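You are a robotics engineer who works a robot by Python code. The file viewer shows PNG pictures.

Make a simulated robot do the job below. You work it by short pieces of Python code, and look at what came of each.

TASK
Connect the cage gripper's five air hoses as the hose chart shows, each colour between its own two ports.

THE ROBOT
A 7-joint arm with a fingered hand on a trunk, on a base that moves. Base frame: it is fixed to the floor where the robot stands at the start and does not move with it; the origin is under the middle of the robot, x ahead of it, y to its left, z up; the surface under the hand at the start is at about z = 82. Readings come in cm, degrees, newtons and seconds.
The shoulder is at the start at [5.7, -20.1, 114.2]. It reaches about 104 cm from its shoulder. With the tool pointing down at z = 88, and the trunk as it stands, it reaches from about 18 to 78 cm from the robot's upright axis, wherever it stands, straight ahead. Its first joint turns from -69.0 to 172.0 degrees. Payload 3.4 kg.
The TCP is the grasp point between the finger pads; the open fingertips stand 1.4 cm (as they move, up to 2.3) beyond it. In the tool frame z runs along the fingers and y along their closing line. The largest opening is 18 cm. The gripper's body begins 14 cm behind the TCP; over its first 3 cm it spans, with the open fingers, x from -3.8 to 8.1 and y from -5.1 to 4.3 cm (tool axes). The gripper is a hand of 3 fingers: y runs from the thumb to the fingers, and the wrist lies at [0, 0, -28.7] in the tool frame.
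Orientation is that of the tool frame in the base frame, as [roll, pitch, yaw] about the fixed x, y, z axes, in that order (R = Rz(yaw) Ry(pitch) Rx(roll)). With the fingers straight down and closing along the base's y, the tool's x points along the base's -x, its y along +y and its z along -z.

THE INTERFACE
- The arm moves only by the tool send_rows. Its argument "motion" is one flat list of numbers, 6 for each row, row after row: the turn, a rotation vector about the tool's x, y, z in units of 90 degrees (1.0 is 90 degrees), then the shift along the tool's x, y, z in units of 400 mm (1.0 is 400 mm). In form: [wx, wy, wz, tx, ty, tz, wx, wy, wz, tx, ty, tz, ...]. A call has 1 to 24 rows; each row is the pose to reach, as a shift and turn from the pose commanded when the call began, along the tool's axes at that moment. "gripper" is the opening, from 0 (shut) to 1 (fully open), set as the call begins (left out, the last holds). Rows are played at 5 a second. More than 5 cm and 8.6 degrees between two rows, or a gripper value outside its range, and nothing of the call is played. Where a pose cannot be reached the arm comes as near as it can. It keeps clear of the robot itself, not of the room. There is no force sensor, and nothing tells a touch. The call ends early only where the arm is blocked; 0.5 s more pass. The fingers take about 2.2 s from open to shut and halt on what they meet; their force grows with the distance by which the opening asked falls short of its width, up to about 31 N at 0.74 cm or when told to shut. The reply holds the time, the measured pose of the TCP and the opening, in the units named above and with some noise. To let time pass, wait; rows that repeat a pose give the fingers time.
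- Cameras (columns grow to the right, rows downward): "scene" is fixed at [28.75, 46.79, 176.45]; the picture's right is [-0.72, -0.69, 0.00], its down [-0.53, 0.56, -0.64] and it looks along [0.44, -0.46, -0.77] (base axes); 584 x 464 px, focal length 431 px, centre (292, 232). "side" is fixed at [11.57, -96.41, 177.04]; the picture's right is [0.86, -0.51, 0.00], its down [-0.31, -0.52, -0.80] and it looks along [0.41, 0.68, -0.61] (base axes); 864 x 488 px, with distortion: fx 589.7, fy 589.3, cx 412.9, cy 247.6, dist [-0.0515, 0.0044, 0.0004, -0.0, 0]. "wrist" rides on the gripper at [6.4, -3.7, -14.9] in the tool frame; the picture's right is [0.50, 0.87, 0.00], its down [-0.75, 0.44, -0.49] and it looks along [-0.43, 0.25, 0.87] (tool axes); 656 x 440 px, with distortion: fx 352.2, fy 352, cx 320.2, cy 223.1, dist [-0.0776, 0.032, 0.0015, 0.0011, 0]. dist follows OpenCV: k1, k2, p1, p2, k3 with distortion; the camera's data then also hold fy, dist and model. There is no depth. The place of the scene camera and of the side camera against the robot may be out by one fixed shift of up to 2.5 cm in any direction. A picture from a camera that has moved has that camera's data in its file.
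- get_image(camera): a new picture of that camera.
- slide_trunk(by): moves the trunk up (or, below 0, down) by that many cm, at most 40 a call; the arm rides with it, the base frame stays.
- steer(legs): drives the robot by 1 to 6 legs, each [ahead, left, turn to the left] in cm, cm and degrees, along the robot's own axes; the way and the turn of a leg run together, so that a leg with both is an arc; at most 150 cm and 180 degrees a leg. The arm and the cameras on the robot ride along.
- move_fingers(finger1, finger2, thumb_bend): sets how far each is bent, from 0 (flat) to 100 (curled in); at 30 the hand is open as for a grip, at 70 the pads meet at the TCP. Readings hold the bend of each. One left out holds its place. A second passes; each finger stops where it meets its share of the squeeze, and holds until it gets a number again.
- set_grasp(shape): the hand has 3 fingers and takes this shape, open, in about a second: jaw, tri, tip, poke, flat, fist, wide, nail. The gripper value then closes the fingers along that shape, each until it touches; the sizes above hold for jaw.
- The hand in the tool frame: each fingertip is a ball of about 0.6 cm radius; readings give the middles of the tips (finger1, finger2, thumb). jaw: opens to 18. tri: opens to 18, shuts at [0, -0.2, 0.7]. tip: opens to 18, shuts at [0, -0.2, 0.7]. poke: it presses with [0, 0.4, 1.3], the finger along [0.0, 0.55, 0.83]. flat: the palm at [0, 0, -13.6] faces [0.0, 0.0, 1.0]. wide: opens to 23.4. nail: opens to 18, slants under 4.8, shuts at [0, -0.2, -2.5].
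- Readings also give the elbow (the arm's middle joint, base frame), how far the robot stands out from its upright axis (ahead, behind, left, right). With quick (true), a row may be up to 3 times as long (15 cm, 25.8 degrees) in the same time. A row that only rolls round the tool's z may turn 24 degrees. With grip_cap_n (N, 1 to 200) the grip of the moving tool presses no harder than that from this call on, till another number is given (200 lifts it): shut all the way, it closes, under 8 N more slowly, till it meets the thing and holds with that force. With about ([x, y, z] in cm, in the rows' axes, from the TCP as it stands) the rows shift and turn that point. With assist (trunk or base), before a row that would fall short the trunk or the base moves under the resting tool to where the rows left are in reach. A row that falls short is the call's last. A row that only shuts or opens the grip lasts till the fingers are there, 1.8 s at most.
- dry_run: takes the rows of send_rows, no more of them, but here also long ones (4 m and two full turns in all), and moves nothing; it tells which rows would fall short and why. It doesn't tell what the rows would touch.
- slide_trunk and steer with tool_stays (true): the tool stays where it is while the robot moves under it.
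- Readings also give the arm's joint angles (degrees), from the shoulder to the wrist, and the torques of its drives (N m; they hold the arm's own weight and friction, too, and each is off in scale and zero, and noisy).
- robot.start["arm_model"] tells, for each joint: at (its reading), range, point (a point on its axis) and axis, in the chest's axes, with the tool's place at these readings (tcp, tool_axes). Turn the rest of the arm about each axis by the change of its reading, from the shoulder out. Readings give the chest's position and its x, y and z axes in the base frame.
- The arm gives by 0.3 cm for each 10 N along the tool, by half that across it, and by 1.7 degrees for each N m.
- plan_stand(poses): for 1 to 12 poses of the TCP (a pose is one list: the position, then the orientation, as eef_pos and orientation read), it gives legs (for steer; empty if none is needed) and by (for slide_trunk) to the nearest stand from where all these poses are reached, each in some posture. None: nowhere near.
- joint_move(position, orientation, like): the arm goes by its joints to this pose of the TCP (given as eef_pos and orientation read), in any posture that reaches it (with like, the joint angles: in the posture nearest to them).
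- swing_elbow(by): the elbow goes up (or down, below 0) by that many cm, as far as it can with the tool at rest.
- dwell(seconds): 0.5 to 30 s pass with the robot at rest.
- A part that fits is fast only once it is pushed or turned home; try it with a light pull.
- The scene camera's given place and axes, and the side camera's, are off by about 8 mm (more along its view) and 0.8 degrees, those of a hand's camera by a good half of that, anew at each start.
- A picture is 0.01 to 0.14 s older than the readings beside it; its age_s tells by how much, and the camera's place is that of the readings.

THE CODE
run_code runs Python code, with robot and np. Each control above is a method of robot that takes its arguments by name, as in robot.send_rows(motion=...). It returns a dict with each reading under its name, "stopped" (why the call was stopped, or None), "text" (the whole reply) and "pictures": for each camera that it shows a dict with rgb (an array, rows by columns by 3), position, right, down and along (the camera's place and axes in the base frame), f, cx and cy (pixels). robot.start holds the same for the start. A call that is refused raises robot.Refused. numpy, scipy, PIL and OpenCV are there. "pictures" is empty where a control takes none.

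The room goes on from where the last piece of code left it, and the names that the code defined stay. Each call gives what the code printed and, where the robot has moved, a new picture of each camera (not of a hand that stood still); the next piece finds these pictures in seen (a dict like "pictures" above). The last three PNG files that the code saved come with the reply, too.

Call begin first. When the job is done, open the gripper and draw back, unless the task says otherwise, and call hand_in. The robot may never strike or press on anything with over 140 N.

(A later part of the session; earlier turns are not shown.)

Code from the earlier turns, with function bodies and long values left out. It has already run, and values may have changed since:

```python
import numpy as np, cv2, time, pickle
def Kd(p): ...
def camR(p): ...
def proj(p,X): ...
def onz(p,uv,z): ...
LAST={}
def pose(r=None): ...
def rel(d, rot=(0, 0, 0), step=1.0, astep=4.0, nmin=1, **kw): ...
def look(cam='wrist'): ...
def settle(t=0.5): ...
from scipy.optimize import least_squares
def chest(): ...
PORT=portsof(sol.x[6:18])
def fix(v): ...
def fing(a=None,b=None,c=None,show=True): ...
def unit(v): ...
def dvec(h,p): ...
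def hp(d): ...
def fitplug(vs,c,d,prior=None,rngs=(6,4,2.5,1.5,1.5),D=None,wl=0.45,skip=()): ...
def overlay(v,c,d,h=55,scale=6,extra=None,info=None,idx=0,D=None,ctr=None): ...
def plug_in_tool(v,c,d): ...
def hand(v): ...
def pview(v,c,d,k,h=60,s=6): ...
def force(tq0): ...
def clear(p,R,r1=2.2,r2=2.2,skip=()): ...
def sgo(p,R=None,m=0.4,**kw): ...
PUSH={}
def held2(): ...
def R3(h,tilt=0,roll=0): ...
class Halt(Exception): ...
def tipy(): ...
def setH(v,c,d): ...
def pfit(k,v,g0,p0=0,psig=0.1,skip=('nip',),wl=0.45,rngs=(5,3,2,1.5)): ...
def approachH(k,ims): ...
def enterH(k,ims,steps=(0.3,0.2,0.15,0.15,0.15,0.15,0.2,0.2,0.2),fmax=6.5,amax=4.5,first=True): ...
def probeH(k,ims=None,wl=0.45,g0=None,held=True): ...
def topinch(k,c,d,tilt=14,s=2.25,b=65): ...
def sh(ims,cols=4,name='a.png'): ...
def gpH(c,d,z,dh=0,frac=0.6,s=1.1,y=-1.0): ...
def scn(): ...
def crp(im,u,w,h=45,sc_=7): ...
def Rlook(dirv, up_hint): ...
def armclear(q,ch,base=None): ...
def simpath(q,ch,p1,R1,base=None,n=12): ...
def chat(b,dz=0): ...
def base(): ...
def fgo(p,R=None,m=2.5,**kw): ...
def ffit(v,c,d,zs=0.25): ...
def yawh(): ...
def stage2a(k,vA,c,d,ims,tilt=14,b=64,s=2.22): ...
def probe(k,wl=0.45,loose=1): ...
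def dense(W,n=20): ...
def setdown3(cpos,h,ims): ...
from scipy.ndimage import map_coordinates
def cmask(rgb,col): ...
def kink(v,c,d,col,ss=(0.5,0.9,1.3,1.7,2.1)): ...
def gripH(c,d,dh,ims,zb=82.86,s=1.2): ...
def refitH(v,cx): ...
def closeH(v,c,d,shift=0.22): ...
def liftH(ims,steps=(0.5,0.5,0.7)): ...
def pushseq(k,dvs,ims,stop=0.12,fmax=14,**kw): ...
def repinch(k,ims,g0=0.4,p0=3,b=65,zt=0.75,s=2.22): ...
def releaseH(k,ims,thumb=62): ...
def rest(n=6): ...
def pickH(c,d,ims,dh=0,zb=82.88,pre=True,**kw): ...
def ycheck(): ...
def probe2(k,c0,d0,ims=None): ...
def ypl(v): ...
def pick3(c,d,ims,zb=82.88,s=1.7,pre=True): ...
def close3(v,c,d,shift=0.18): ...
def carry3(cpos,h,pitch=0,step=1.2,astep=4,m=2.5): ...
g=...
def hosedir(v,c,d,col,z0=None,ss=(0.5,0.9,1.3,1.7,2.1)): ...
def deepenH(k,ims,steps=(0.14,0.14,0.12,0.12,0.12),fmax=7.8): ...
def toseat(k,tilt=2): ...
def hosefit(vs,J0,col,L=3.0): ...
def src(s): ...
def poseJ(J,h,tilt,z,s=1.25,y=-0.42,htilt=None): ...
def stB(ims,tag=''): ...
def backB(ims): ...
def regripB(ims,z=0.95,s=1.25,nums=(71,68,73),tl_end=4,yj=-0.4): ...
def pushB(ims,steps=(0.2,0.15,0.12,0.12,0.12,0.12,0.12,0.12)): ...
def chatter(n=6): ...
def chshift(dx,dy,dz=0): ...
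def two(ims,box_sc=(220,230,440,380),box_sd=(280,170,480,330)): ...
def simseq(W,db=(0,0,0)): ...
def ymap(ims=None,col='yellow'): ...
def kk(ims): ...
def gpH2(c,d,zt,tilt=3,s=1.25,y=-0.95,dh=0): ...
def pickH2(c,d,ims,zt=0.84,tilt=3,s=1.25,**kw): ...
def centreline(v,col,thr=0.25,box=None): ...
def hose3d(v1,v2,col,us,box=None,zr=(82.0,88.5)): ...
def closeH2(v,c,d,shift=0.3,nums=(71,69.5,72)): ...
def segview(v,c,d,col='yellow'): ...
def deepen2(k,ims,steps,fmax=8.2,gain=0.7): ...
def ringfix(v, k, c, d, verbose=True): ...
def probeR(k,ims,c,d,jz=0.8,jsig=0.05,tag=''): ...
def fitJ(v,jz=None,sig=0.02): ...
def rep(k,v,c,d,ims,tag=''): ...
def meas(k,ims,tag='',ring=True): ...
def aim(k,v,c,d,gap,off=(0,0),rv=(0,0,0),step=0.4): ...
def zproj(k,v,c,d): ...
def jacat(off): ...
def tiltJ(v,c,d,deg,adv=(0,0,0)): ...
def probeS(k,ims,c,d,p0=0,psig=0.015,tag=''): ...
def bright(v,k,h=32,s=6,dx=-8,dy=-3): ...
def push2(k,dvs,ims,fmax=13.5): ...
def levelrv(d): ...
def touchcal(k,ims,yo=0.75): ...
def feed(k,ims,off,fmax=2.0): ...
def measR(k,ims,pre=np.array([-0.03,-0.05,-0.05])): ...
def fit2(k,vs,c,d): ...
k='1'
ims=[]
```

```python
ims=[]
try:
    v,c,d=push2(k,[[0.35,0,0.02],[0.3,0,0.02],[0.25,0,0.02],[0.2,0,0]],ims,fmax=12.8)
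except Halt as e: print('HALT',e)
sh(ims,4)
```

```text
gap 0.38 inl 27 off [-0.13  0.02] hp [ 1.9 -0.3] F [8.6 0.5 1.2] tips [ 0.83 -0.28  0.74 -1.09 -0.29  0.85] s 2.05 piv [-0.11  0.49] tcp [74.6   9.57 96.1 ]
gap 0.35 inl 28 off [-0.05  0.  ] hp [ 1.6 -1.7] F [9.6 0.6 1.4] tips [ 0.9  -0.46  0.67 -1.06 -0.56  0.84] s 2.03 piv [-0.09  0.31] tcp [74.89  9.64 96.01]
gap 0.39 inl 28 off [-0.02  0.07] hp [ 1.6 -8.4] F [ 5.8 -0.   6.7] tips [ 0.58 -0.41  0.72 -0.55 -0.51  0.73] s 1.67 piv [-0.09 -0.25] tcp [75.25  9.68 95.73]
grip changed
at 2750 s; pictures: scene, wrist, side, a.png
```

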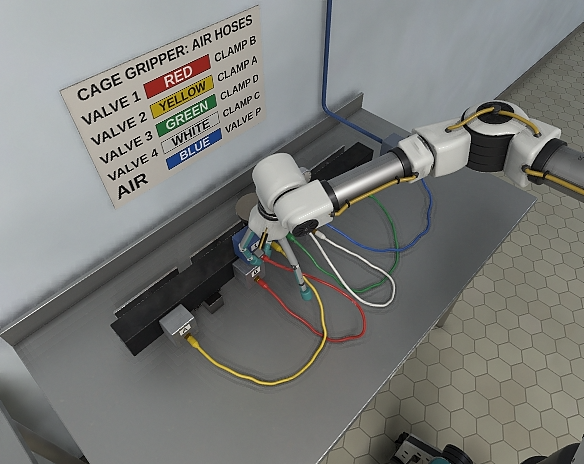

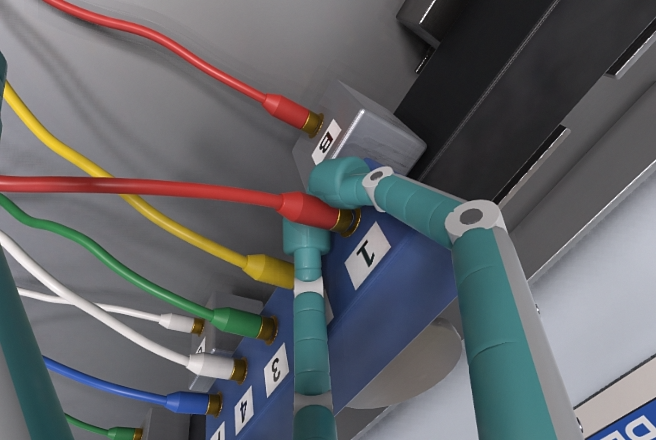

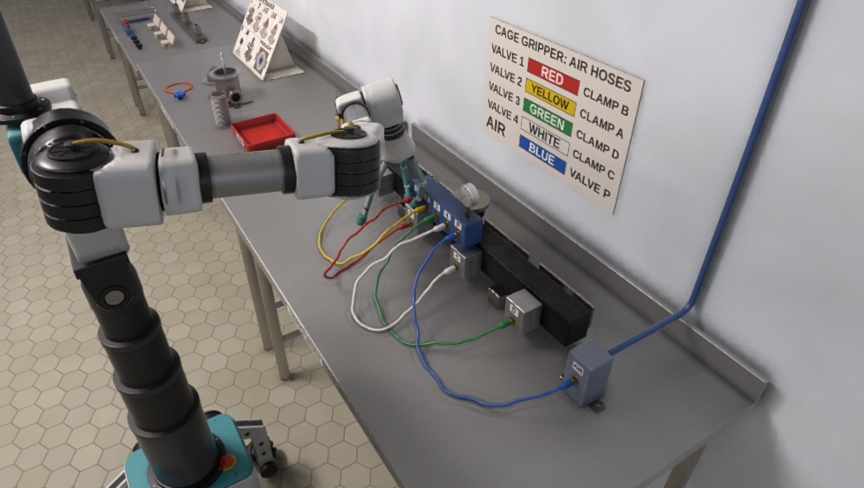

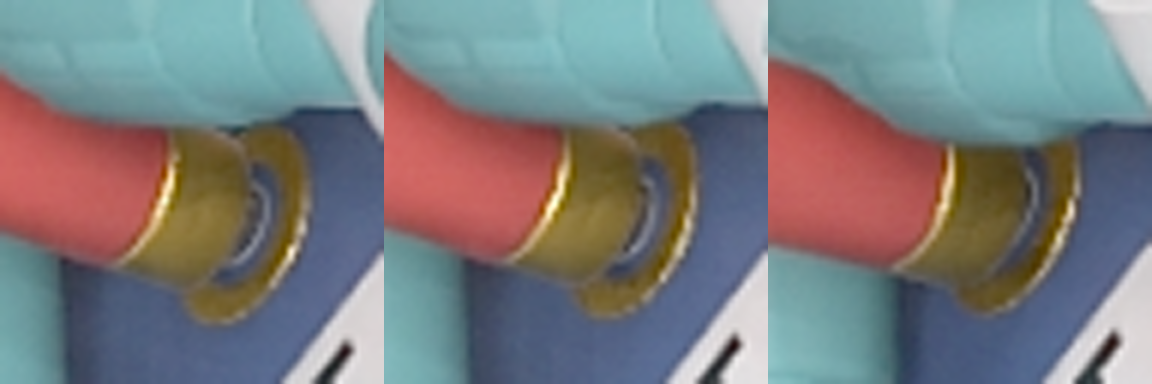

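```python
ims=[]
try:
    rel([-0.35,0,-0.15],step=0.35)
    fing(68,68); rel([-0.45,0,0.05],step=0.35); print(force(PUSH['tq0'])[:3])
    fing(66.3,66.3); rel([-0.6,0,0.1],step=0.35); print(force(PUSH['tq0'])[:3])
    fing(65,65); settle(); rest(); print(force(PUSH['tq0'])[:3])
    v=fix(look()); c,d=pfit(k,v,0.35,0); ims.append(pview(v,c,d,k,45,4)); print(hand(v)[0],pose()[0])
    v=ringfix(v,k,PORT[k]-[0.3,0,0],np.array([1.,0,0])); c,d=pfit(k,v,0.3,2); ims.append(pview(v,c,d,k,45,4)); print(hand(v)[0],pose()[0])
except Halt as e: print('HALT',e)
sh(ims,4)
```

```text
(68, 68, None) [[0.97, -0.04, 0.76], [-1.09, -0.04, 0.77], [0.0, -13.77, -1.51]] [69.0, 68.0, 2.0] None
[-1.036  2.509  1.099]
(66.3, 66.3, None) [[1.59, 0.39, 0.7], [-1.74, 0.65, 0.54], [0.0, -13.77, -1.51]] [66.0, 65.0, 2.0] None
[-0.478 -0.262  0.703]
(65, 65, None) [[1.51, 0.76, 0.69], [-1.48, 0.92, 0.85], [0.0, -13.77, -1.51]] [65.0, 65.0, 2.0] None
[-0.26   0.263  0.627]
gap -0.04 off [-0.09  0.03] hp [-1.8  6.6] inl 15 25 c [0.06 2.54 1.4 ] at y=.62 [0.13 0.62 1.15]
[74.166  9.489 96.294] [74.1   9.56 96.29]
ringfix 1.08 px [0.8 2.6] 15
gap 0.21 off [0.04 0.01] hp [-4.2 -6.7] inl 17 24 c [0.12 2.39 1.28] at y=.62 [0.26 0.62 0.61]
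[74.09   9.57  96.206] [74.1   9.56 96.29]
at 2759 s; pictures: scene, wrist, side, a.png
```

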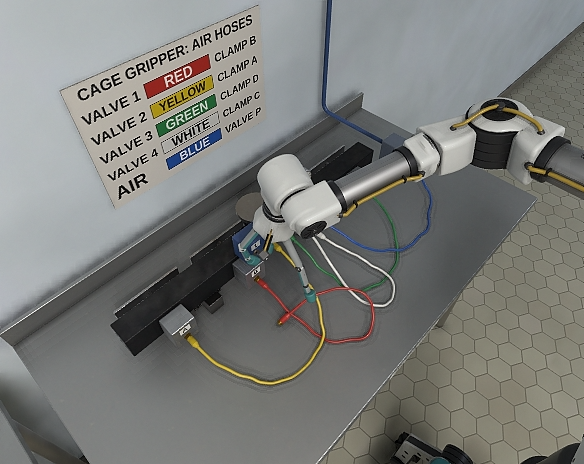

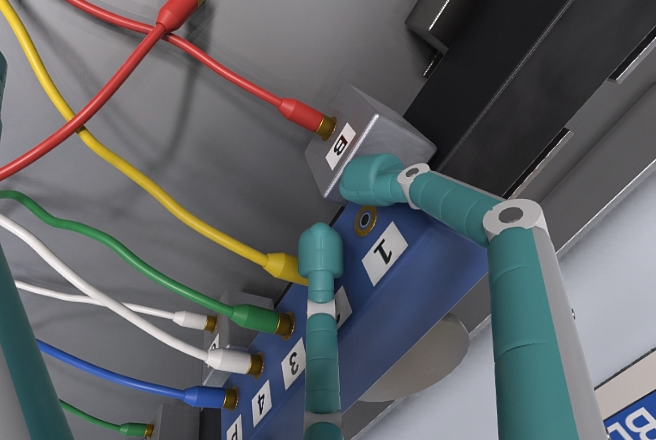

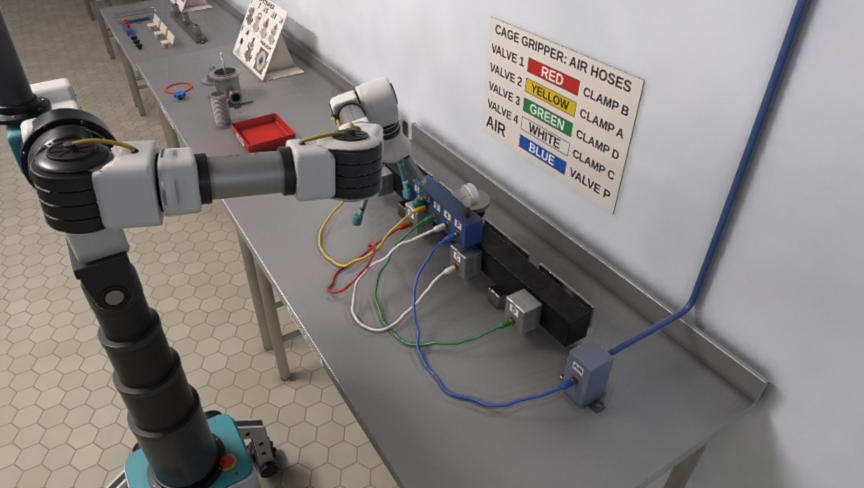

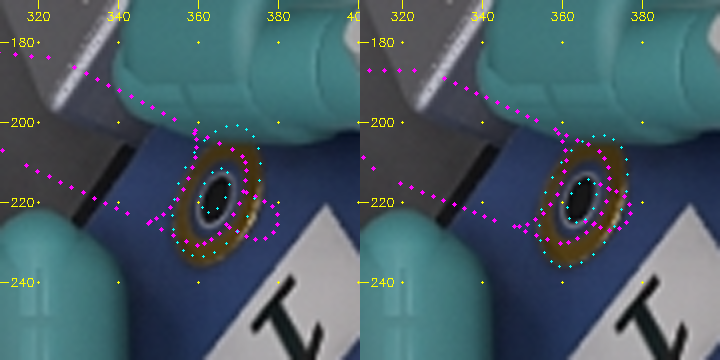

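```python
ims=[]
try:
    rel([-0.8,0,3.2],step=1.2); rel([-5,0,4],step=1.5); rest()
    v0=fix(look())
    fing(69,69,62)
    print(pose(),LAST['joint angles'])
except Halt as e: print('HALT',e)
s=robot.get_image(camera='scene')['pictures']['scene']; sd=robot.get_image(camera='side')['pictures']['side']
sh([cv2.resize(np.ascontiguousarray(s['rgb'][230:400,230:410]),None,fx=4,fy=4,interpolation=cv2.INTER_CUBIC),cv2.resize(np.ascontiguousarray(sd['rgb'][170:340,290:470]),None,fx=4,fy=4,interpolation=cv2.INTER_CUBIC)],2)
```

```text
(69, 69, 62) [[0.66, 0.53, 0.75], [-0.71, 0.38, 0.77], [0.02, -4.68, 1.46]] [69.0, 69.0, 36.0] None
(array([ 68.17,   9.51, 103.25]), array([[-0.002,  0.97 ,  0.242],
       [ 1.   ,  0.001,  0.004],
       [ 0.003,  0.242, -0.97 ]])) [90.3, 21.7, -94.5, 101.4, 74.9, -83.3, 81.1]
at 2763 s; pictures: scene, wrist, side, a.png
```

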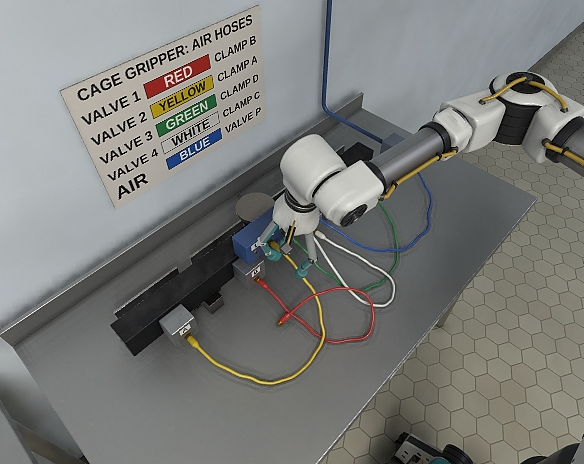

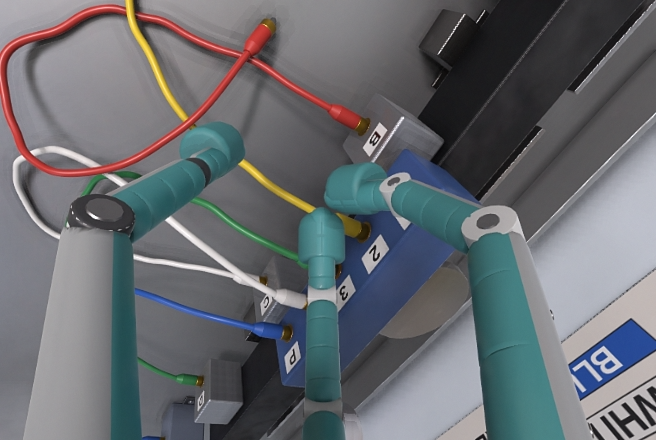

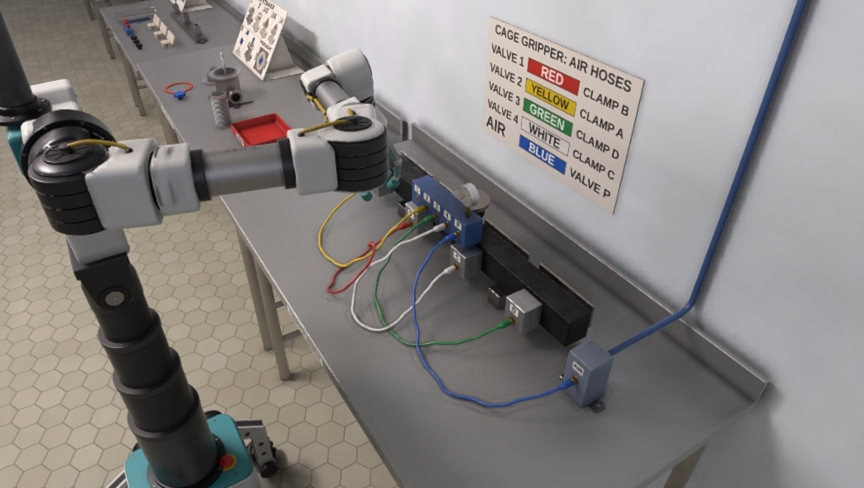

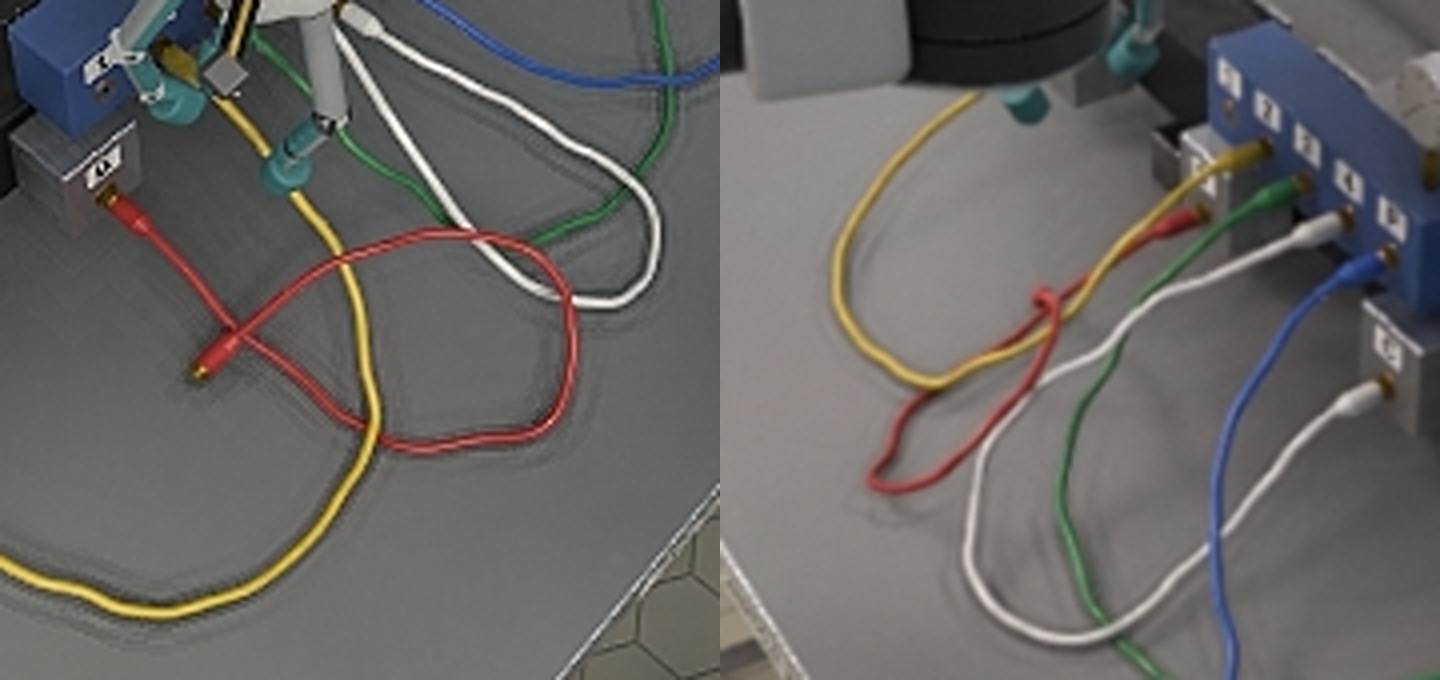

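```python
ims=[]; VS=[]
try:
    if not sgo(np.array([64,12,102.]),R3(-20),step=2,astep=7): raise Halt('m')
    if not fgo(np.array([63,13,96.]),R3(55),step=2,astep=7): raise Halt('m')
    rest(); VS.append(fix(look()))
except Halt as e: print('HALT',e)
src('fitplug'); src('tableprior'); print(onz(v0,(268,24),82.7) if True else 0)
```

```text
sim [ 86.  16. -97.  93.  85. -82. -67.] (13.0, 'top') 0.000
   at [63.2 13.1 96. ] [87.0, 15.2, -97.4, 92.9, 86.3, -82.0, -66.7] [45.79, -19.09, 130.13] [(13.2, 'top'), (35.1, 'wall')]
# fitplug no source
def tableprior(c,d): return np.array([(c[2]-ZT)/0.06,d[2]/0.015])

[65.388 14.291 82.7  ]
at 2769 s; pictures: scene, wrist, side
```

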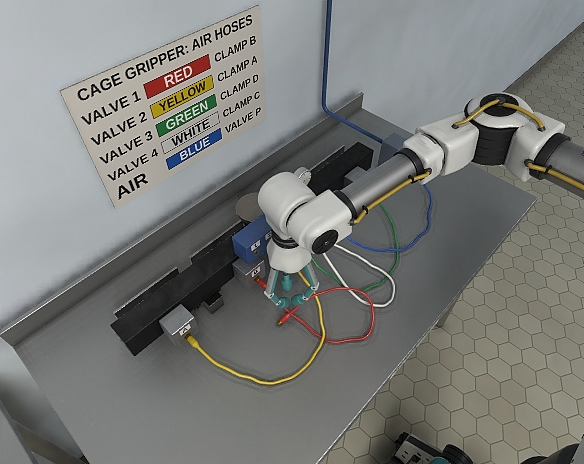

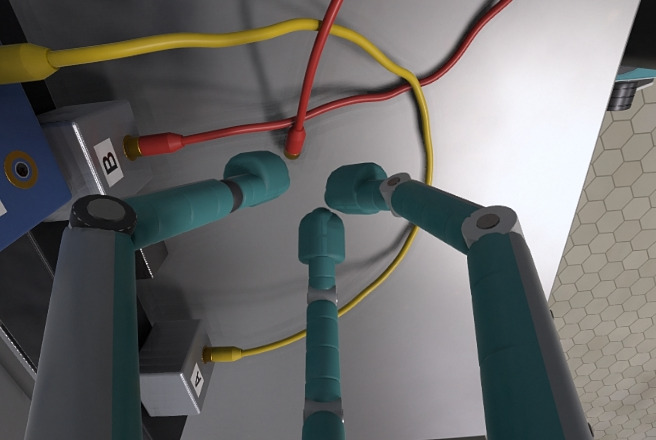

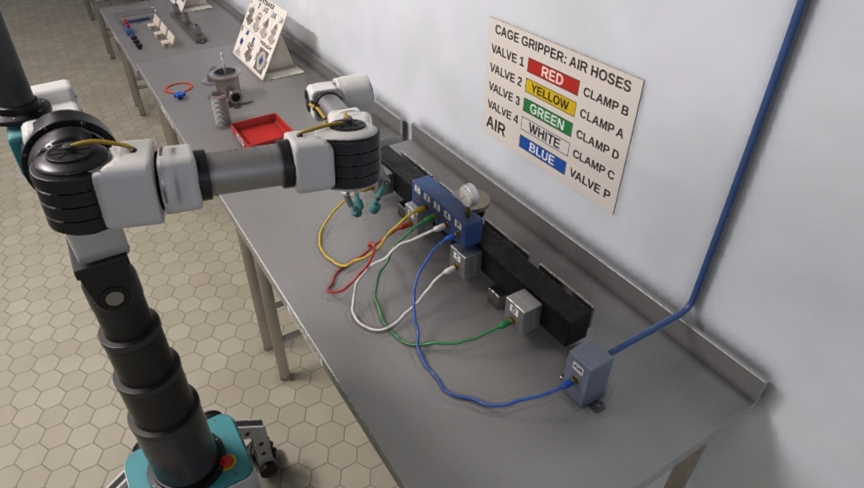

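```python
def ray(v,uv):
    P=onz(v,uv,80.); o=np.array(v['position']); return o,unit(np.array(P)-o)
def tri2(obs):
    A=np.zeros((3,3)); b=np.zeros(3)
    for v_,uv in obs:
        o,r=ray(v_,uv); M=np.eye(3)-np.outer(r,r); A+=M; b+=M@o
    P=np.linalg.solve(A,b); return P,[round(float(np.linalg.norm(np.ravel(proj(v_,P))[:2]-uv)),1) for v_,uv in obs]
v1=VS[0]
sh([crp(v0,(250,45),60,5) if False else cv2.resize(np.ascontiguousarray(v0['rgb'][0:120,190:310]),None,fx=5,fy=5,interpolation=cv2.INTER_CUBIC),cv2.resize(np.ascontiguousarray(v1['rgb'][60:180,240:360]),None,fx=5,fy=5,interpolation=cv2.INTER_CUBIC)],2)
C,e=tri2([(v0,(268,23)),(v1,(292,155))]); J,e2=tri2([(v0,(247,54)),(v1,(298,128))]); print(C,e,J,e2,np.linalg.norm(C-J),hp(unit(C-J)))
```

```text
Traceback (most recent call last):
  File "code410", line 2, in ray
    P=onz(v,uv,80.); o=np.array(v['position']); return o,unit(np.array(P)-o)
  File "code410", line 2, in ray
    P=onz(v,uv,80.); o=np.array(v['position']); return o,unit(np.array(P)-o)
  File "code410", line 2, in ray
    P=onz(v,uv,80.); o=np.array(v['position']); return o,unit(np.array(P)-o)
RecursionError: maximum recursion depth exceeded
at 2769 s; pictures: a.png
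```

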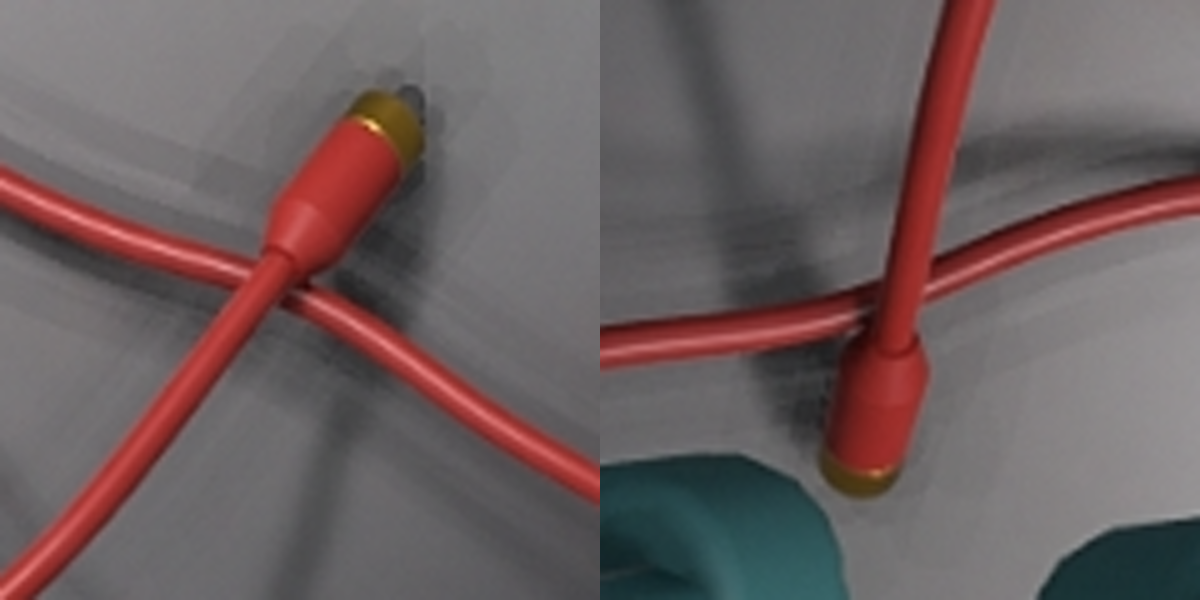

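```python
import dis,types
def users(n):
    def has(co): return n in co.co_names or any(has(x) for x in co.co_consts if isinstance(x,types.CodeType))
    return [k_ for k_,f in list(globals().items()) if isinstance(f,types.FunctionType) and has(f.__code__)]
print(users('ray'),users('tri2'))
dis.dis(onz); dis.dis(proj)
print({k_:(v1[k_] if k_!='rgb' else 0) for k_ in v1})
```

```text
['onz', 'onplane', 'tri', 'tri2'] []
 21           RESUME                   0

 22           LOAD_GLOBAL              1 (ray + NULL)
              LOAD_FAST_LOAD_FAST      1 (p, uv)
              CALL                     2
              UNPACK_SEQUENCE          2
              STORE_FAST_STORE_FAST   52 (o, v)
              LOAD_FAST_LOAD_FAST     52 (o, v)
              LOAD_FAST_LOAD_FAST     35 (z, o)
              LOAD_CONST               1 (2)
              BINARY_SUBSCR
              BINARY_OP               10 (-)
              BINARY_OP                5 (*)
              LOAD_FAST                4 (v)
              LOAD_CONST               1 (2)
              BINARY_SUBSCR
              BINARY_OP               11 (/)
              BINARY_OP                0 (+)
              RETURN_VALUE
 16           RESUME                   0

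 17           LOAD_GLOBAL              1 (Kd + NULL)
              LOAD_FAST                0 (p)
              CALL                     1
              UNPACK_SEQUENCE          2
              STORE_FAST_STORE_FAST   35 (K, d)
              LOAD_GLOBAL              2 (np)
              LOAD_ATTR                4 (atleast_2d)
              PUSH_NULL
              LOAD_GLOBAL              2 (np)
              LOAD_ATTR                6 (array)
              PUSH_NULL
              LOAD_FAST                1 (X)
              LOAD_GLOBAL              8 (float)
              CALL                     2
              CALL                     1
              STORE_FAST               1 (X)

 18           LOAD_FAST                1 (X)
              LOAD_GLOBAL              2 (np)
              LOAD_ATTR                6 (array)
              PUSH_NULL
              LOAD_FAST                0 (p)
              LOAD_CONST               1 ('position')
              BINARY_SUBSCR
              CALL                     1
              BINARY_OP               10 (-)
              LOAD_GLOBAL             11 (camR + NULL)
              LOAD_FAST                0 (p)
              CALL                     1
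              BINARY_OP                4 (@)
              STORE_FAST               4 (c)

 19           LOAD_GLOBAL             12 (cv2)
              LOAD_ATTR               14 (projectPoints)
              PUSH_NULL
              LOAD_FAST                4 (c)
              LOAD_GLOBAL              2 (np)
              LOAD_ATTR               16 (zeros)
              PUSH_NULL
              LOAD_CONST               2 (3)
              CALL                     1
              LOAD_GLOBAL              2 (np)
              LOAD_ATTR               16 (zeros)
              PUSH_NULL
              LOAD_CONST               2 (3)
              CALL                     1
              LOAD_FAST_LOAD_FAST     35 (K, d)
              CALL                     5
              UNPACK_SEQUENCE          2
              STORE_FAST_STORE_FAST   86 (uv, _)
              LOAD_FAST                5 (uv)
              LOAD_ATTR               19 (reshape + NULL|self)
              LOAD_CONST               3 (-1)
              LOAD_CONST               4 (2)
              CALL                     2
              STORE_FAST               5 (uv)

 20           LOAD_GLOBAL             21 (len + NULL)
              LOAD_FAST                5 (uv)
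              CALL                     1
              LOAD_CONST               5 (1)
              COMPARE_OP              88 (bool(==))
              POP_JUMP_IF_FALSE        5 (to L1)
              LOAD_FAST                5 (uv)
              LOAD_CONST               6 (0)
              BINARY_SUBSCR
              RETURN_VALUE
      L1:     LOAD_FAST                5 (uv)
              RETURN_VALUE
{'position': array([ 62.582,   5.328, 110.697]), 'right': array([-0.996,  0.088,  0.009]), 'down': array([0.081, 0.866, 0.494]), 'along': array([ 0.036,  0.493, -0.869]), 'f': 352.2, 'cx': 320.2, 'cy': 223.1, 'fy': 352.0, 'dist': array([-0.078,  0.032,  0.002,  0.001,  0.   ]), 'model': 'radial', 'age_s': 0.022, 'rgb': 0, 'tcp': (array([63.14, 13.08, 95.99]), array([[-0.574, -0.819, -0.004],
       [-0.819,  0.574,  0.001],
       [ 0.002,  0.003, -1.   ]])), 'tips': array([[ 0.66,  0.53,  0.75],
       [-0.71,  0.38,  0.77],
       [ 0.  , -2.45,  0.73]]), 'q': [87.0, 15.2, -97.4, 92.9, 86.3, -82.0, -66.6]}
at 2769 s; pictures: none, as the robot has not moved
```

```python
def ray(p,uv):
    K,dd=Kd(p); n=cv2.undistortPoints(np.array(uv,float).reshape(1,1,2),K,dd).ravel()
    return np.array(p['position'],float),unit(camR(p)@np.array([n[0],n[1],1.]))
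print(onz(v0,(268,24),82.7))
C,e=tri2([(v0,(268,23)),(v1,(292,155))]); J,e2=tri2([(v0,(247,53)),(v1,(298,129))]); print(C,e,J,e2,np.linalg.norm(C-J),hp(unit(C-J)))
c,d,info=fitplug([v0,v1],C,unit(C-J),lambda c,d:np.zeros(1),rngs=(4,2.5,1.5,1.5),skip=('nip',)); print(c,hp(d),info['inl'],info['n'],c-3.6*d)
sh([overlay(v0,c,d,50,5),overlay(v1,c,d,50,5)],2)
def trace3(va,vb,pa,col='red'):
    # intersect rays of points in view a with the hose centre line seen in view b
    M=cmask(vb['rgb'],col); out=[]
    for uv in pa:
        zs=np.arange(82.2,92,0.03); P=np.array([onz(va,uv,z) for z in zs]); u=proj(vb,P); m=map_coordinates(M,[u[:,1],u[:,0]],order=1)
        w=m>0.6*m.max(); seg=np.split(np.where(w)[0],np.where(np.diff(np.where(w)[0])>1)[0]+1)
        print(uv,[np.round(P[int(s.mean())],2) for s in seg if len(s)>2])
trace3(v0,v1,[(240,61),(230,74),(220,87),(210,100),(200,111),(190,121)])
print('B leg'); trace3(v0,v1,[(200,41),(220,49),(235,53),(265,68),(280,79),(300,92)])
```

```text
[65.388 14.291 82.7  ]
[65.364 14.387 83.131] [0.8, 0.8] [64.495 11.716 85.502] [0.2, 0.2] 3.675636008578447 [ 71.986 -40.183]
[65.42  14.159 82.187] [ 69.444 -42.044] 90 110 [64.482 11.656 84.598]
(240, 61) [array([64.17, 10.99, 86.07])]
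(230, 74) [array([63.84,  9.76, 86.37]), array([63.61, 10.26, 88.77])]
(220, 87) [array([63.5 ,  8.55, 86.73]), array([63.17,  9.5 , 90.54]), array([63.13,  9.62, 91.02])]
(210, 100) [array([63.11,  7.49, 87.66])]
(200, 111) [array([62.7 ,  6.51, 88.2 ])]
(190, 121) [array([62.28,  5.52, 88.47])]
B leg
(200, 41) [array([60.9 , 10.48, 83.34])]
(220, 49) [array([62.56, 10.73, 83.85])]
(235, 53) [array([63.91, 10.78, 82.29]), array([63.79, 11.  , 83.76]), array([63.7 , 11.15, 84.69])]
(265, 68) [array([66.31, 11.31, 85.35])]
(280, 79) [array([67.72, 11.18, 85.92])]
(300, 92) [array([69.55, 11.13, 86.67])]
at 2769 s; pictures: a.png
```

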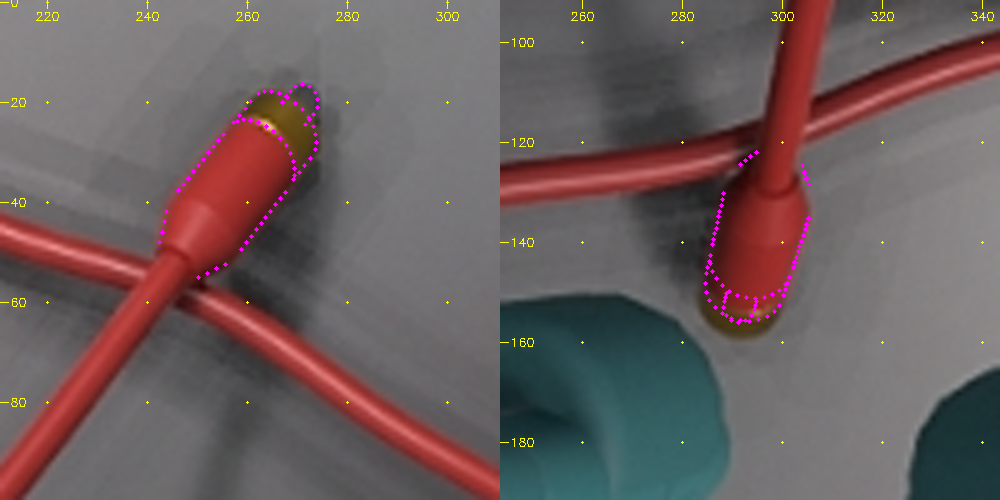

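```python
ims=[]
def tipprior(c,d): return np.array([((c+0.74*d)[2]-82.25)/0.04])
d=unit(C-J); c=C+[0,0,-0.3]
try:
    VS=[v0,v1]
    for p,h,tl in (([63.5,13.5,91.5],72,0),([62.5,14.5,92.5],10,0)):
        R=R3(h,tl); print(clear(np.array(p),R))
        if not sgo(np.array(p),R,step=1.5,astep=7): raise Halt('m')
        rest(); settle(); VS.append(fix(look()))
except Halt as e: print('HALT',e)
for v in VS:
    c_,d_,info=fitplug([v],c,d,tipprior,rngs=(6,4,2.5,1.5,1.5),skip=('nip',)); print(c_,hp(d_),c_-3.6*d_,info['inl'],info['n']); ims.append(overlay(v,c_,d_,50,4))
sh(ims,4)
```

```text
[(5.02, 'plugB', 35), (6.51, 'plug2', 42), (6.74, 'valve', 42)]
[(8.94, 'plugB', 33), (9.74, 'plug2', 41), (10.61, 'clampB', 20)]
[65.364 14.179 82.73 ] [ 68.734 -42.481] [64.401 11.705 85.161] 58 60
[65.483 14.254 82.716] [ 69.257 -40.85 ] [64.518 11.707 85.07 ] 54 60
[65.399 14.226 82.728] [ 70.142 -41.351] [64.481 11.684 85.106] 53 59
[65.278 14.219 82.761] [ 74.971 -43.622] [64.602 11.702 85.244] 22 34
at 2775 s; pictures: scene, wrist, side, a.png
```

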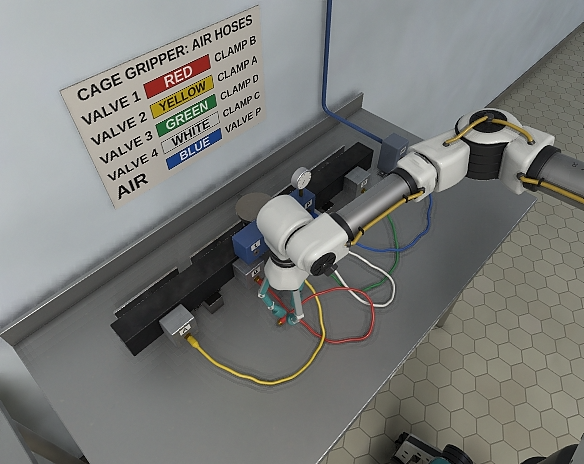

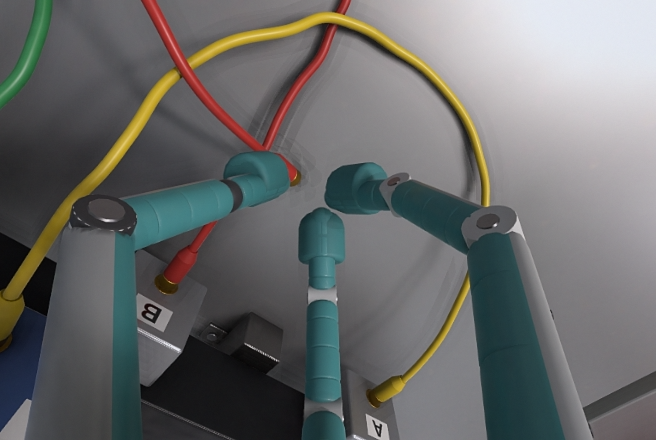

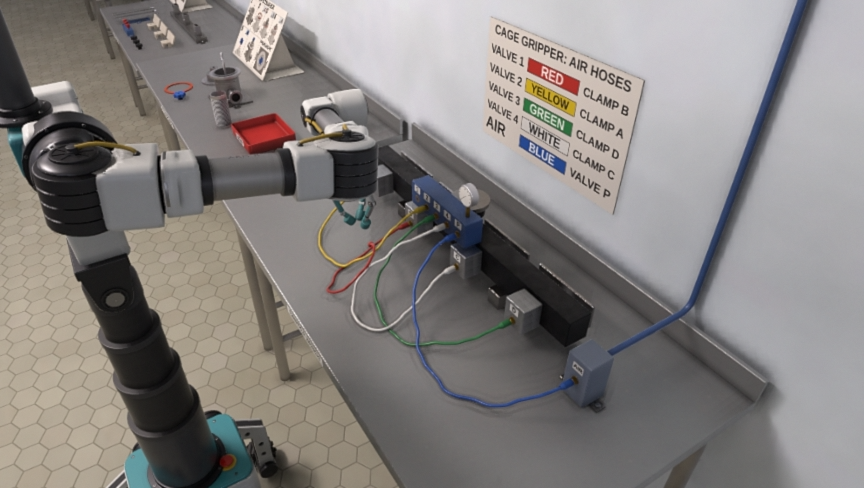

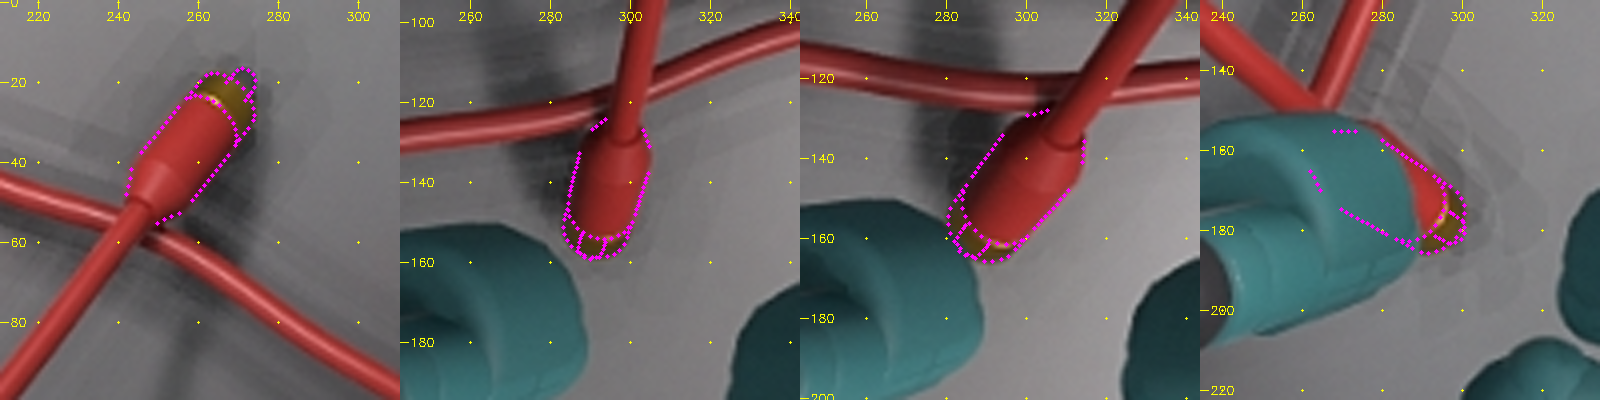

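```python
def hoseplane(v,J,e,ss=(0.9,1.3,1.7,2.1,2.5),col='red'):
    M=cmask(v['rgb'],col); o=np.array(v['position']); n=unit(np.cross(e,J-o)); P=[]; o0=0
    for s in ss:
        us=np.linspace(-0.6,0.6,61)+o0; Q=np.array([J-e*s+n*u for u in us]); uv=proj(v,Q); m=map_coordinates(M,[uv[:,1],uv[:,0]],order=1)
        w=m>0.55*m.max(); o0=us[w].mean(); P.append((s,o0,w.sum()*0.02))
    P=np.array(P); return n,P
c=np.array([65.42,14.22,82.73]); d=dvec(69.5,-41.5); e=dvec(72,-32)
FITS=[]
for v in VS[:3]:
    c_,d_,info=fitplug([v],c,d,tipprior,rngs=(4,2.5,1.5,1.5),skip=('nip',)); FITS.append(c_-3.6*d_)
FITS.append(np.mean(FITS,0))
for it in range(2):
    N=[]
    for v,Jv in zip(VS,FITS):
        n,P=hoseplane(v,Jv,e); a=np.polyfit(P[:,0],P[:,1],1); print(np.round(P[:,1],2),np.round(P[:,2],2),np.round(a,3),np.round(n,2))
        ev=unit(e-n*a[0]); N.append(unit(np.cross(ev,Jv+n*a[1]-np.array(v['position']))))
    e2=np.linalg.svd(np.array(N))[2][-1]; e=e2*np.sign(e2@e); print(hp(e),np.round(np.array(N)@e,3))
```

```text
[ 0.16 -0.02 -0.02 -0.03 -0.03] [0.9  0.58 0.58 0.56 0.54] [-0.097  0.178] [-0.97  0.22 -0.14]
[-0.09  0.07  0.2   0.1  -0.  ] [0.92 0.7  0.96 0.62 0.54] [ 0.052 -0.033] [-0.95  0.31  0.01]
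[-0.1   0.11  0.19  0.25  0.05] [0.78 0.66 0.86 0.82 0.54] [ 0.112 -0.088] [-0.91  0.38  0.13]
[0.37 0.31 0.09 0.09 0.08] [0.48 0.72 0.54 0.54 0.56] [-0.202  0.528] [-0.94  0.09 -0.33]
[ 71.224 -54.462] [-0.02   0.017 -0.005  0.008]
[0.16 0.27 0.07 0.1  0.12] [0.9  1.   0.58 0.56 0.54] [-0.062  0.25 ] [-0.98  0.14 -0.13]
[-0.13 -0.25 -0.08  0.1   0.17] [0.68 0.98 0.84 0.8  0.88] [ 0.238 -0.442] [-0.94  0.34  0.01]
[-0.21 -0.21 -0.15 -0.05 -0.02] [0.8  0.78 0.62 0.66 0.74] [ 0.136 -0.358] [-0.83  0.53  0.17]
[0.5  0.71 0.42 0.42 0.46] [0.22 0.8  0.44 0.54 0.54] [-0.092  0.659] [-0.91 -0.21 -0.35]
[ 64.789 -67.087] [-0.041  0.049 -0.029  0.032]
at 2775 s; pictures: none, as the robot has not moved
```

```python
e=dvec(73,-30); ss=np.arange(0.6,5.1,0.3); OBS=[]
for v,Jv in zip(VS,FITS):
    M=cmask(v['rgb'],'red'); o=np.array(v['position']); n=unit(np.cross(e,Jv-o)); o0=0; row=[]
    for s in ss:
        us=np.linspace(-0.7,0.7,71)+o0; Q=np.array([Jv-e*s+n*u for u in us]); uv=proj(v,Q); m=map_coordinates(M,[uv[:,1],uv[:,0]],order=1)
        w=m>0.55*m.max(); wd=w.sum()*0.02
        if 0.48<wd<0.62 and not w[0] and not w[-1] and np.ptp(us[w])<0.62:
            o0=us[w].mean(); OBS.append((v,Jv,Jv-e*s+n*o0,s)); row.append((round(s,1),round(o0,2)))
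    print(row)
n1=unit(np.cross([0,0,1],e)); n2=np.cross(e,n1)
def cur(x,s): s=np.atleast_1d(s)[:,None]; return -e*s+n1*(x[0]*s+x[1]*s*s)+n2*(x[2]*s+x[3]*s*s)
def f(x):
    r=[]; S=np.linspace(0,7,141); K_=cur(x,S); T=np.gradient(K_,axis=0)
    for v,Jv,P,s in OBS:
        o=np.array(v['position']); u=unit(P-o); D=Jv+K_-o; E=D-np.outer(D@u,u); i=np.argmin((E**2).sum(1)); r.append(D[i]@unit(np.cross(T[i],u)))
    return np.array(r)/0.03
s_=least_squares(f,np.zeros(4),loss='soft_l1',diff_step=None); x=s_.x; print(x,np.round(s_.fun*0.03,2))
for s in (0,0.5,1.3,2,3): print(s,np.round(FITS[-1]+cur(x,s)[0],2),hp(unit(cur(x,s)[0]-cur(x,s+0.1)[0])))
```

```text
[(np.float64(1.2), np.float64(-0.01)), (np.float64(1.5), np.float64(-0.01)), (np.float64(1.8), np.float64(0.0)), (np.float64(2.1), np.float64(-0.01)), (np.float64(2.4), np.float64(-0.01)), (np.float64(2.7), np.float64(-0.01)), (np.float64(3.0), np.float64(-0.01)), (np.float64(3.3), np.float64(0.0)), (np.float64(3.6), np.float64(0.0)), (np.float64(3.9), np.float64(0.01)), (np.float64(4.2), np.float64(0.01)), (np.float64(4.5), np.float64(0.02)), (np.float64(4.8), np.float64(0.03))]
[(np.float64(2.1), np.float64(0.02)), (np.float64(2.4), np.float64(0.02)), (np.float64(2.7), np.float64(0.04)), (np.float64(3.0), np.float64(0.04)), (np.float64(3.3), np.float64(0.05)), (np.float64(3.6), np.float64(0.05)), (np.float64(3.9), np.float64(0.07)), (np.float64(4.2), np.float64(0.07)), (np.float64(4.5), np.float64(0.09)), (np.float64(4.8), np.float64(0.1))]
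[(np.float64(2.4), np.float64(0.07)), (np.float64(2.7), np.float64(0.08)), (np.float64(3.0), np.float64(0.08)), (np.float64(3.3), np.float64(0.1)), (np.float64(3.6), np.float64(0.1)), (np.float64(3.9), np.float64(0.12)), (np.float64(4.2), np.float64(0.12)), (np.float64(4.5), np.float64(0.14)), (np.float64(4.8), np.float64(0.15))]
[(np.float64(1.5), np.float64(0.09)), (np.float64(1.8), np.float64(0.09)), (np.float64(2.1), np.float64(0.08)), (np.float64(2.4), np.float64(0.07)), (np.float64(2.7), np.float64(0.08)), (np.float64(3.0), np.float64(0.07)), (np.float64(3.3), np.float64(0.07)), (np.float64(3.6), np.float64(0.07)), (np.float64(3.9), np.float64(0.08)), (np.float64(4.2), np.float64(0.09)), (np.float64(4.5), np.float64(0.09)), (np.float64(4.8), np.float64(0.1))]
[ 0.004  0.004 -0.068  0.019] [-0.03 -0.03 -0.03 -0.04 -0.05 -0.06 -0.06 -0.06 -0.06 -0.06 -0.07 -0.06 -0.06 -0.01 -0.01  0.   -0.01 -0.01 -0.02 -0.01 -0.02 -0.01 -0.02  0.05  0.05  0.04
  0.05  0.03  0.04  0.02  0.03  0.02  0.05  0.05  0.03  0.02  0.03  0.01  0.01  0.01  0.02  0.03  0.03  0.04]
0 [64.47 11.7  85.11] [ 72.704 -26.24 ]
0.5 [64.33 11.27 85.34] [ 72.448 -27.343]
1.3 [64.12 10.6  85.71] [ 72.026 -29.11 ]
2 [63.93 10.02 86.06] [ 71.645 -30.656]
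3 [63.66  9.21 86.59] [ 71.079 -32.859]
at 2775 s; pictures: none, as the robot has not moved
```

```python
ims=[]
RH=R3(72,-29); print(hp(-RH[:,0]))
def gpA(c,d,zt,s=1.32,y=-0.95): return (c-3.6*d)-RH@np.array([-s,y,zt])
def afit(v,c,d):
    pr=lambda c_,d_: np.array([((c_+0.74*d_)[2]-82.25)/0.03,(d_[2]-np.sin(np.radians(-41.5)))/0.01])
    c,d,info=fitplug([v],c,d,pr,rngs=(4,2.5,1.5,1.5),skip=('nip',)); a,b=plug_in_tool(v,c,d)
    print('plug',c,hp(d),'inl',info['inl'],info['n'],'J tool',np.round(a-3.6*b,2),np.round(b,2)); return c,d
try:
    for z in (6,3.3,0.72): print(z,clear(gpA(c,d,z),RH))
    p=gpA(c,d,6); print(p,simpath(np.array(LAST['joint angles']),chest(),p,RH,base()))
    if not sgo(np.array([63.5,13.5,92.]),R3(60,-10),step=1.5,astep=6): raise Halt('m')
    if not sgo(p,RH,step=1.5,astep=5): raise Halt('m')
    if not sgo(gpA(c,d,3.3),RH,step=1.0): raise Halt('m')
    rest(); settle(); v=fix(look()); c,d=afit(v,c,d); ims.append(overlay(v,c,d,70,4))
except Halt as e: print('HALT',e)
sh(ims,3)
```

```text
[ 72. -29.]
6 [(4.23, 'plugB', 35), (5.63, 'valve', 42), (6.09, 'clampB', 40)]
3.3 [(3.74, 'plugB', 35), (5.15, 'clampB', 42), (5.64, 'valve', 42)]
0.72 [(3.35, 'plugB', 39), (4.92, 'clampB', 42), (5.92, 'valve', 42)]
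Traceback (most recent call last):
  File "code416", line 10, in <module>
    p=gpA(c,d,6); print(p,simpath(np.array(LAST['joint angles']),chest(),p,RH,base()))
                          ~~~~~~~^^^^^^^^^^^^^^^^^^^^^^^^^^^^^^^^^^^^^^^^^^^^^^^^^^^^
  File "code140", line 18, in simpath
    q,e=ik(p0*(1-f)+np.array(p1)*f,sl(f).as_matrix(),q,ch); emax=max(emax,e); worst=min(worst,armclear(q,ch,base)[0])
                                                                                              ~~~~~~~~^^^^^^^^^^^
  File "code140", line 9, in armclear
    for k_,(lo,hi) in OBS.items():
                      ^^^^^^^^^
AttributeError: 'list' object has no attribute 'items'
at 2775 s; pictures: none, as the robot has not moved
```

```python
import linecache
print(users('OBS'))
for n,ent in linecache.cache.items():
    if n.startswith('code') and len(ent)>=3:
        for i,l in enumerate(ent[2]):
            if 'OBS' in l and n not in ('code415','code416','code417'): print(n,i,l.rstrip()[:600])
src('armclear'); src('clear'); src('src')
for nm in ('FITS','VS','N','P','x','f','cur','n1','n2','e','ss','C','J','M','o','n','s','a','RH','afit','gpA','measR','PZ','S','w','m','Q','T','row','tri2','v0','v1','sd','e2','s_','q','p','R','h','tl','cp','k'):
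    u=[f_ for f_ in users(nm)]
    import dis
    uu=[]
    for f_ in u:
        def g(co): return any(i.opname=='LOAD_GLOBAL' and i.argval==nm for i in dis.get_instructions(co)) or any(g(x_) for x_ in co.co_consts if isinstance(x_,types.CodeType))
        if g(globals()[f_].__code__): uu.append(f_)
    if uu: print(nm,uu)
```

```text
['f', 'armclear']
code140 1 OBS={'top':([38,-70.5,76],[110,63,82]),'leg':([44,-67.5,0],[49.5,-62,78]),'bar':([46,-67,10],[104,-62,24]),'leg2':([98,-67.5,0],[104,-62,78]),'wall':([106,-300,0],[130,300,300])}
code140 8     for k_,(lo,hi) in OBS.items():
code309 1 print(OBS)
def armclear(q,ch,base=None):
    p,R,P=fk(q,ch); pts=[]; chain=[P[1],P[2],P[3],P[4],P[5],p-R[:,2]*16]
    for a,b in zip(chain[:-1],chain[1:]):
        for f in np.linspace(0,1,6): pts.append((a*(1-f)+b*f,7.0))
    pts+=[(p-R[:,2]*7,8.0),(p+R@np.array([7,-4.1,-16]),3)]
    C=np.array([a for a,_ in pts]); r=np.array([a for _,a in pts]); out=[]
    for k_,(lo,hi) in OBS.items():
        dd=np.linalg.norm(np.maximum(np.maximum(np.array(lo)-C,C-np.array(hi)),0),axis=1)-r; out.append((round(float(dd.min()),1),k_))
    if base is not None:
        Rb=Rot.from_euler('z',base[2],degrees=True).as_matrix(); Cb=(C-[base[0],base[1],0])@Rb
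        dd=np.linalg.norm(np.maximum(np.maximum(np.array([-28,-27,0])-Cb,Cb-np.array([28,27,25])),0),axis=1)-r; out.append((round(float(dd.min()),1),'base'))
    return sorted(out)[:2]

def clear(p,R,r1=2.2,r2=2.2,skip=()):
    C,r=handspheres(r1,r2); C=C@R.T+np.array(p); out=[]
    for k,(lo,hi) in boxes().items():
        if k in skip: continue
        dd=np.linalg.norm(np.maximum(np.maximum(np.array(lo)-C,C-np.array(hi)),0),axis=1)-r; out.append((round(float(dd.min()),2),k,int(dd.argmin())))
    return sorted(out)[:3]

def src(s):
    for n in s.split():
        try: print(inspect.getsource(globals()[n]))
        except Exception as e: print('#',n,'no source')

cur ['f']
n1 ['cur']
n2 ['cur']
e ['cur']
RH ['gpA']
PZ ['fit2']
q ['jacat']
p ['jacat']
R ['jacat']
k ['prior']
at 2775 s; pictures: none, as the robot has not moved
```

```python
OBS={'top':([38,-70.5,76],[110,63,82]),'leg':([44,-67.5,0],[49.5,-62,78]),'bar':([46,-67,10],[104,-62,24]),'leg2':([98,-67.5,0],[104,-62,78]),'wall':([106,-300,0],[130,300,300])}
ims=[]; k='1'
try:
    p=gpA(c,d,6); print(p,simpath(np.array(LAST['joint angles']),chest(),p,RH,base()))
    if not sgo(np.array([63.5,13.5,92.]),R3(60,-10),step=1.5,astep=6): raise Halt('m')
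    if not sgo(p,RH,step=1.5,astep=5): raise Halt('m')
    if not sgo(gpA(c,d,3.3),RH,step=1.0): raise Halt('m')
    rest(); settle(); v=fix(look()); c,d=afit(v,c,d); ims.append(overlay(v,c,d,70,4))
except Halt as e: print('HALT',e)
sh(ims,3)
```

```text
[64.114 13.657 91.003] (array([  81.008,  -15.404, -107.255,   46.014,   88.921, -101.616,  -99.352]), (7.1, 'top'), np.float64(0.0003409932450278893))
plug [65.368 14.259 82.74 ] [ 70.404 -41.008] inl 56 56 J tool [-1.35 -1.06  3.35] [-0.98 -0.02  0.21]
at 2781 s; pictures: scene, wrist, side, a.png
```

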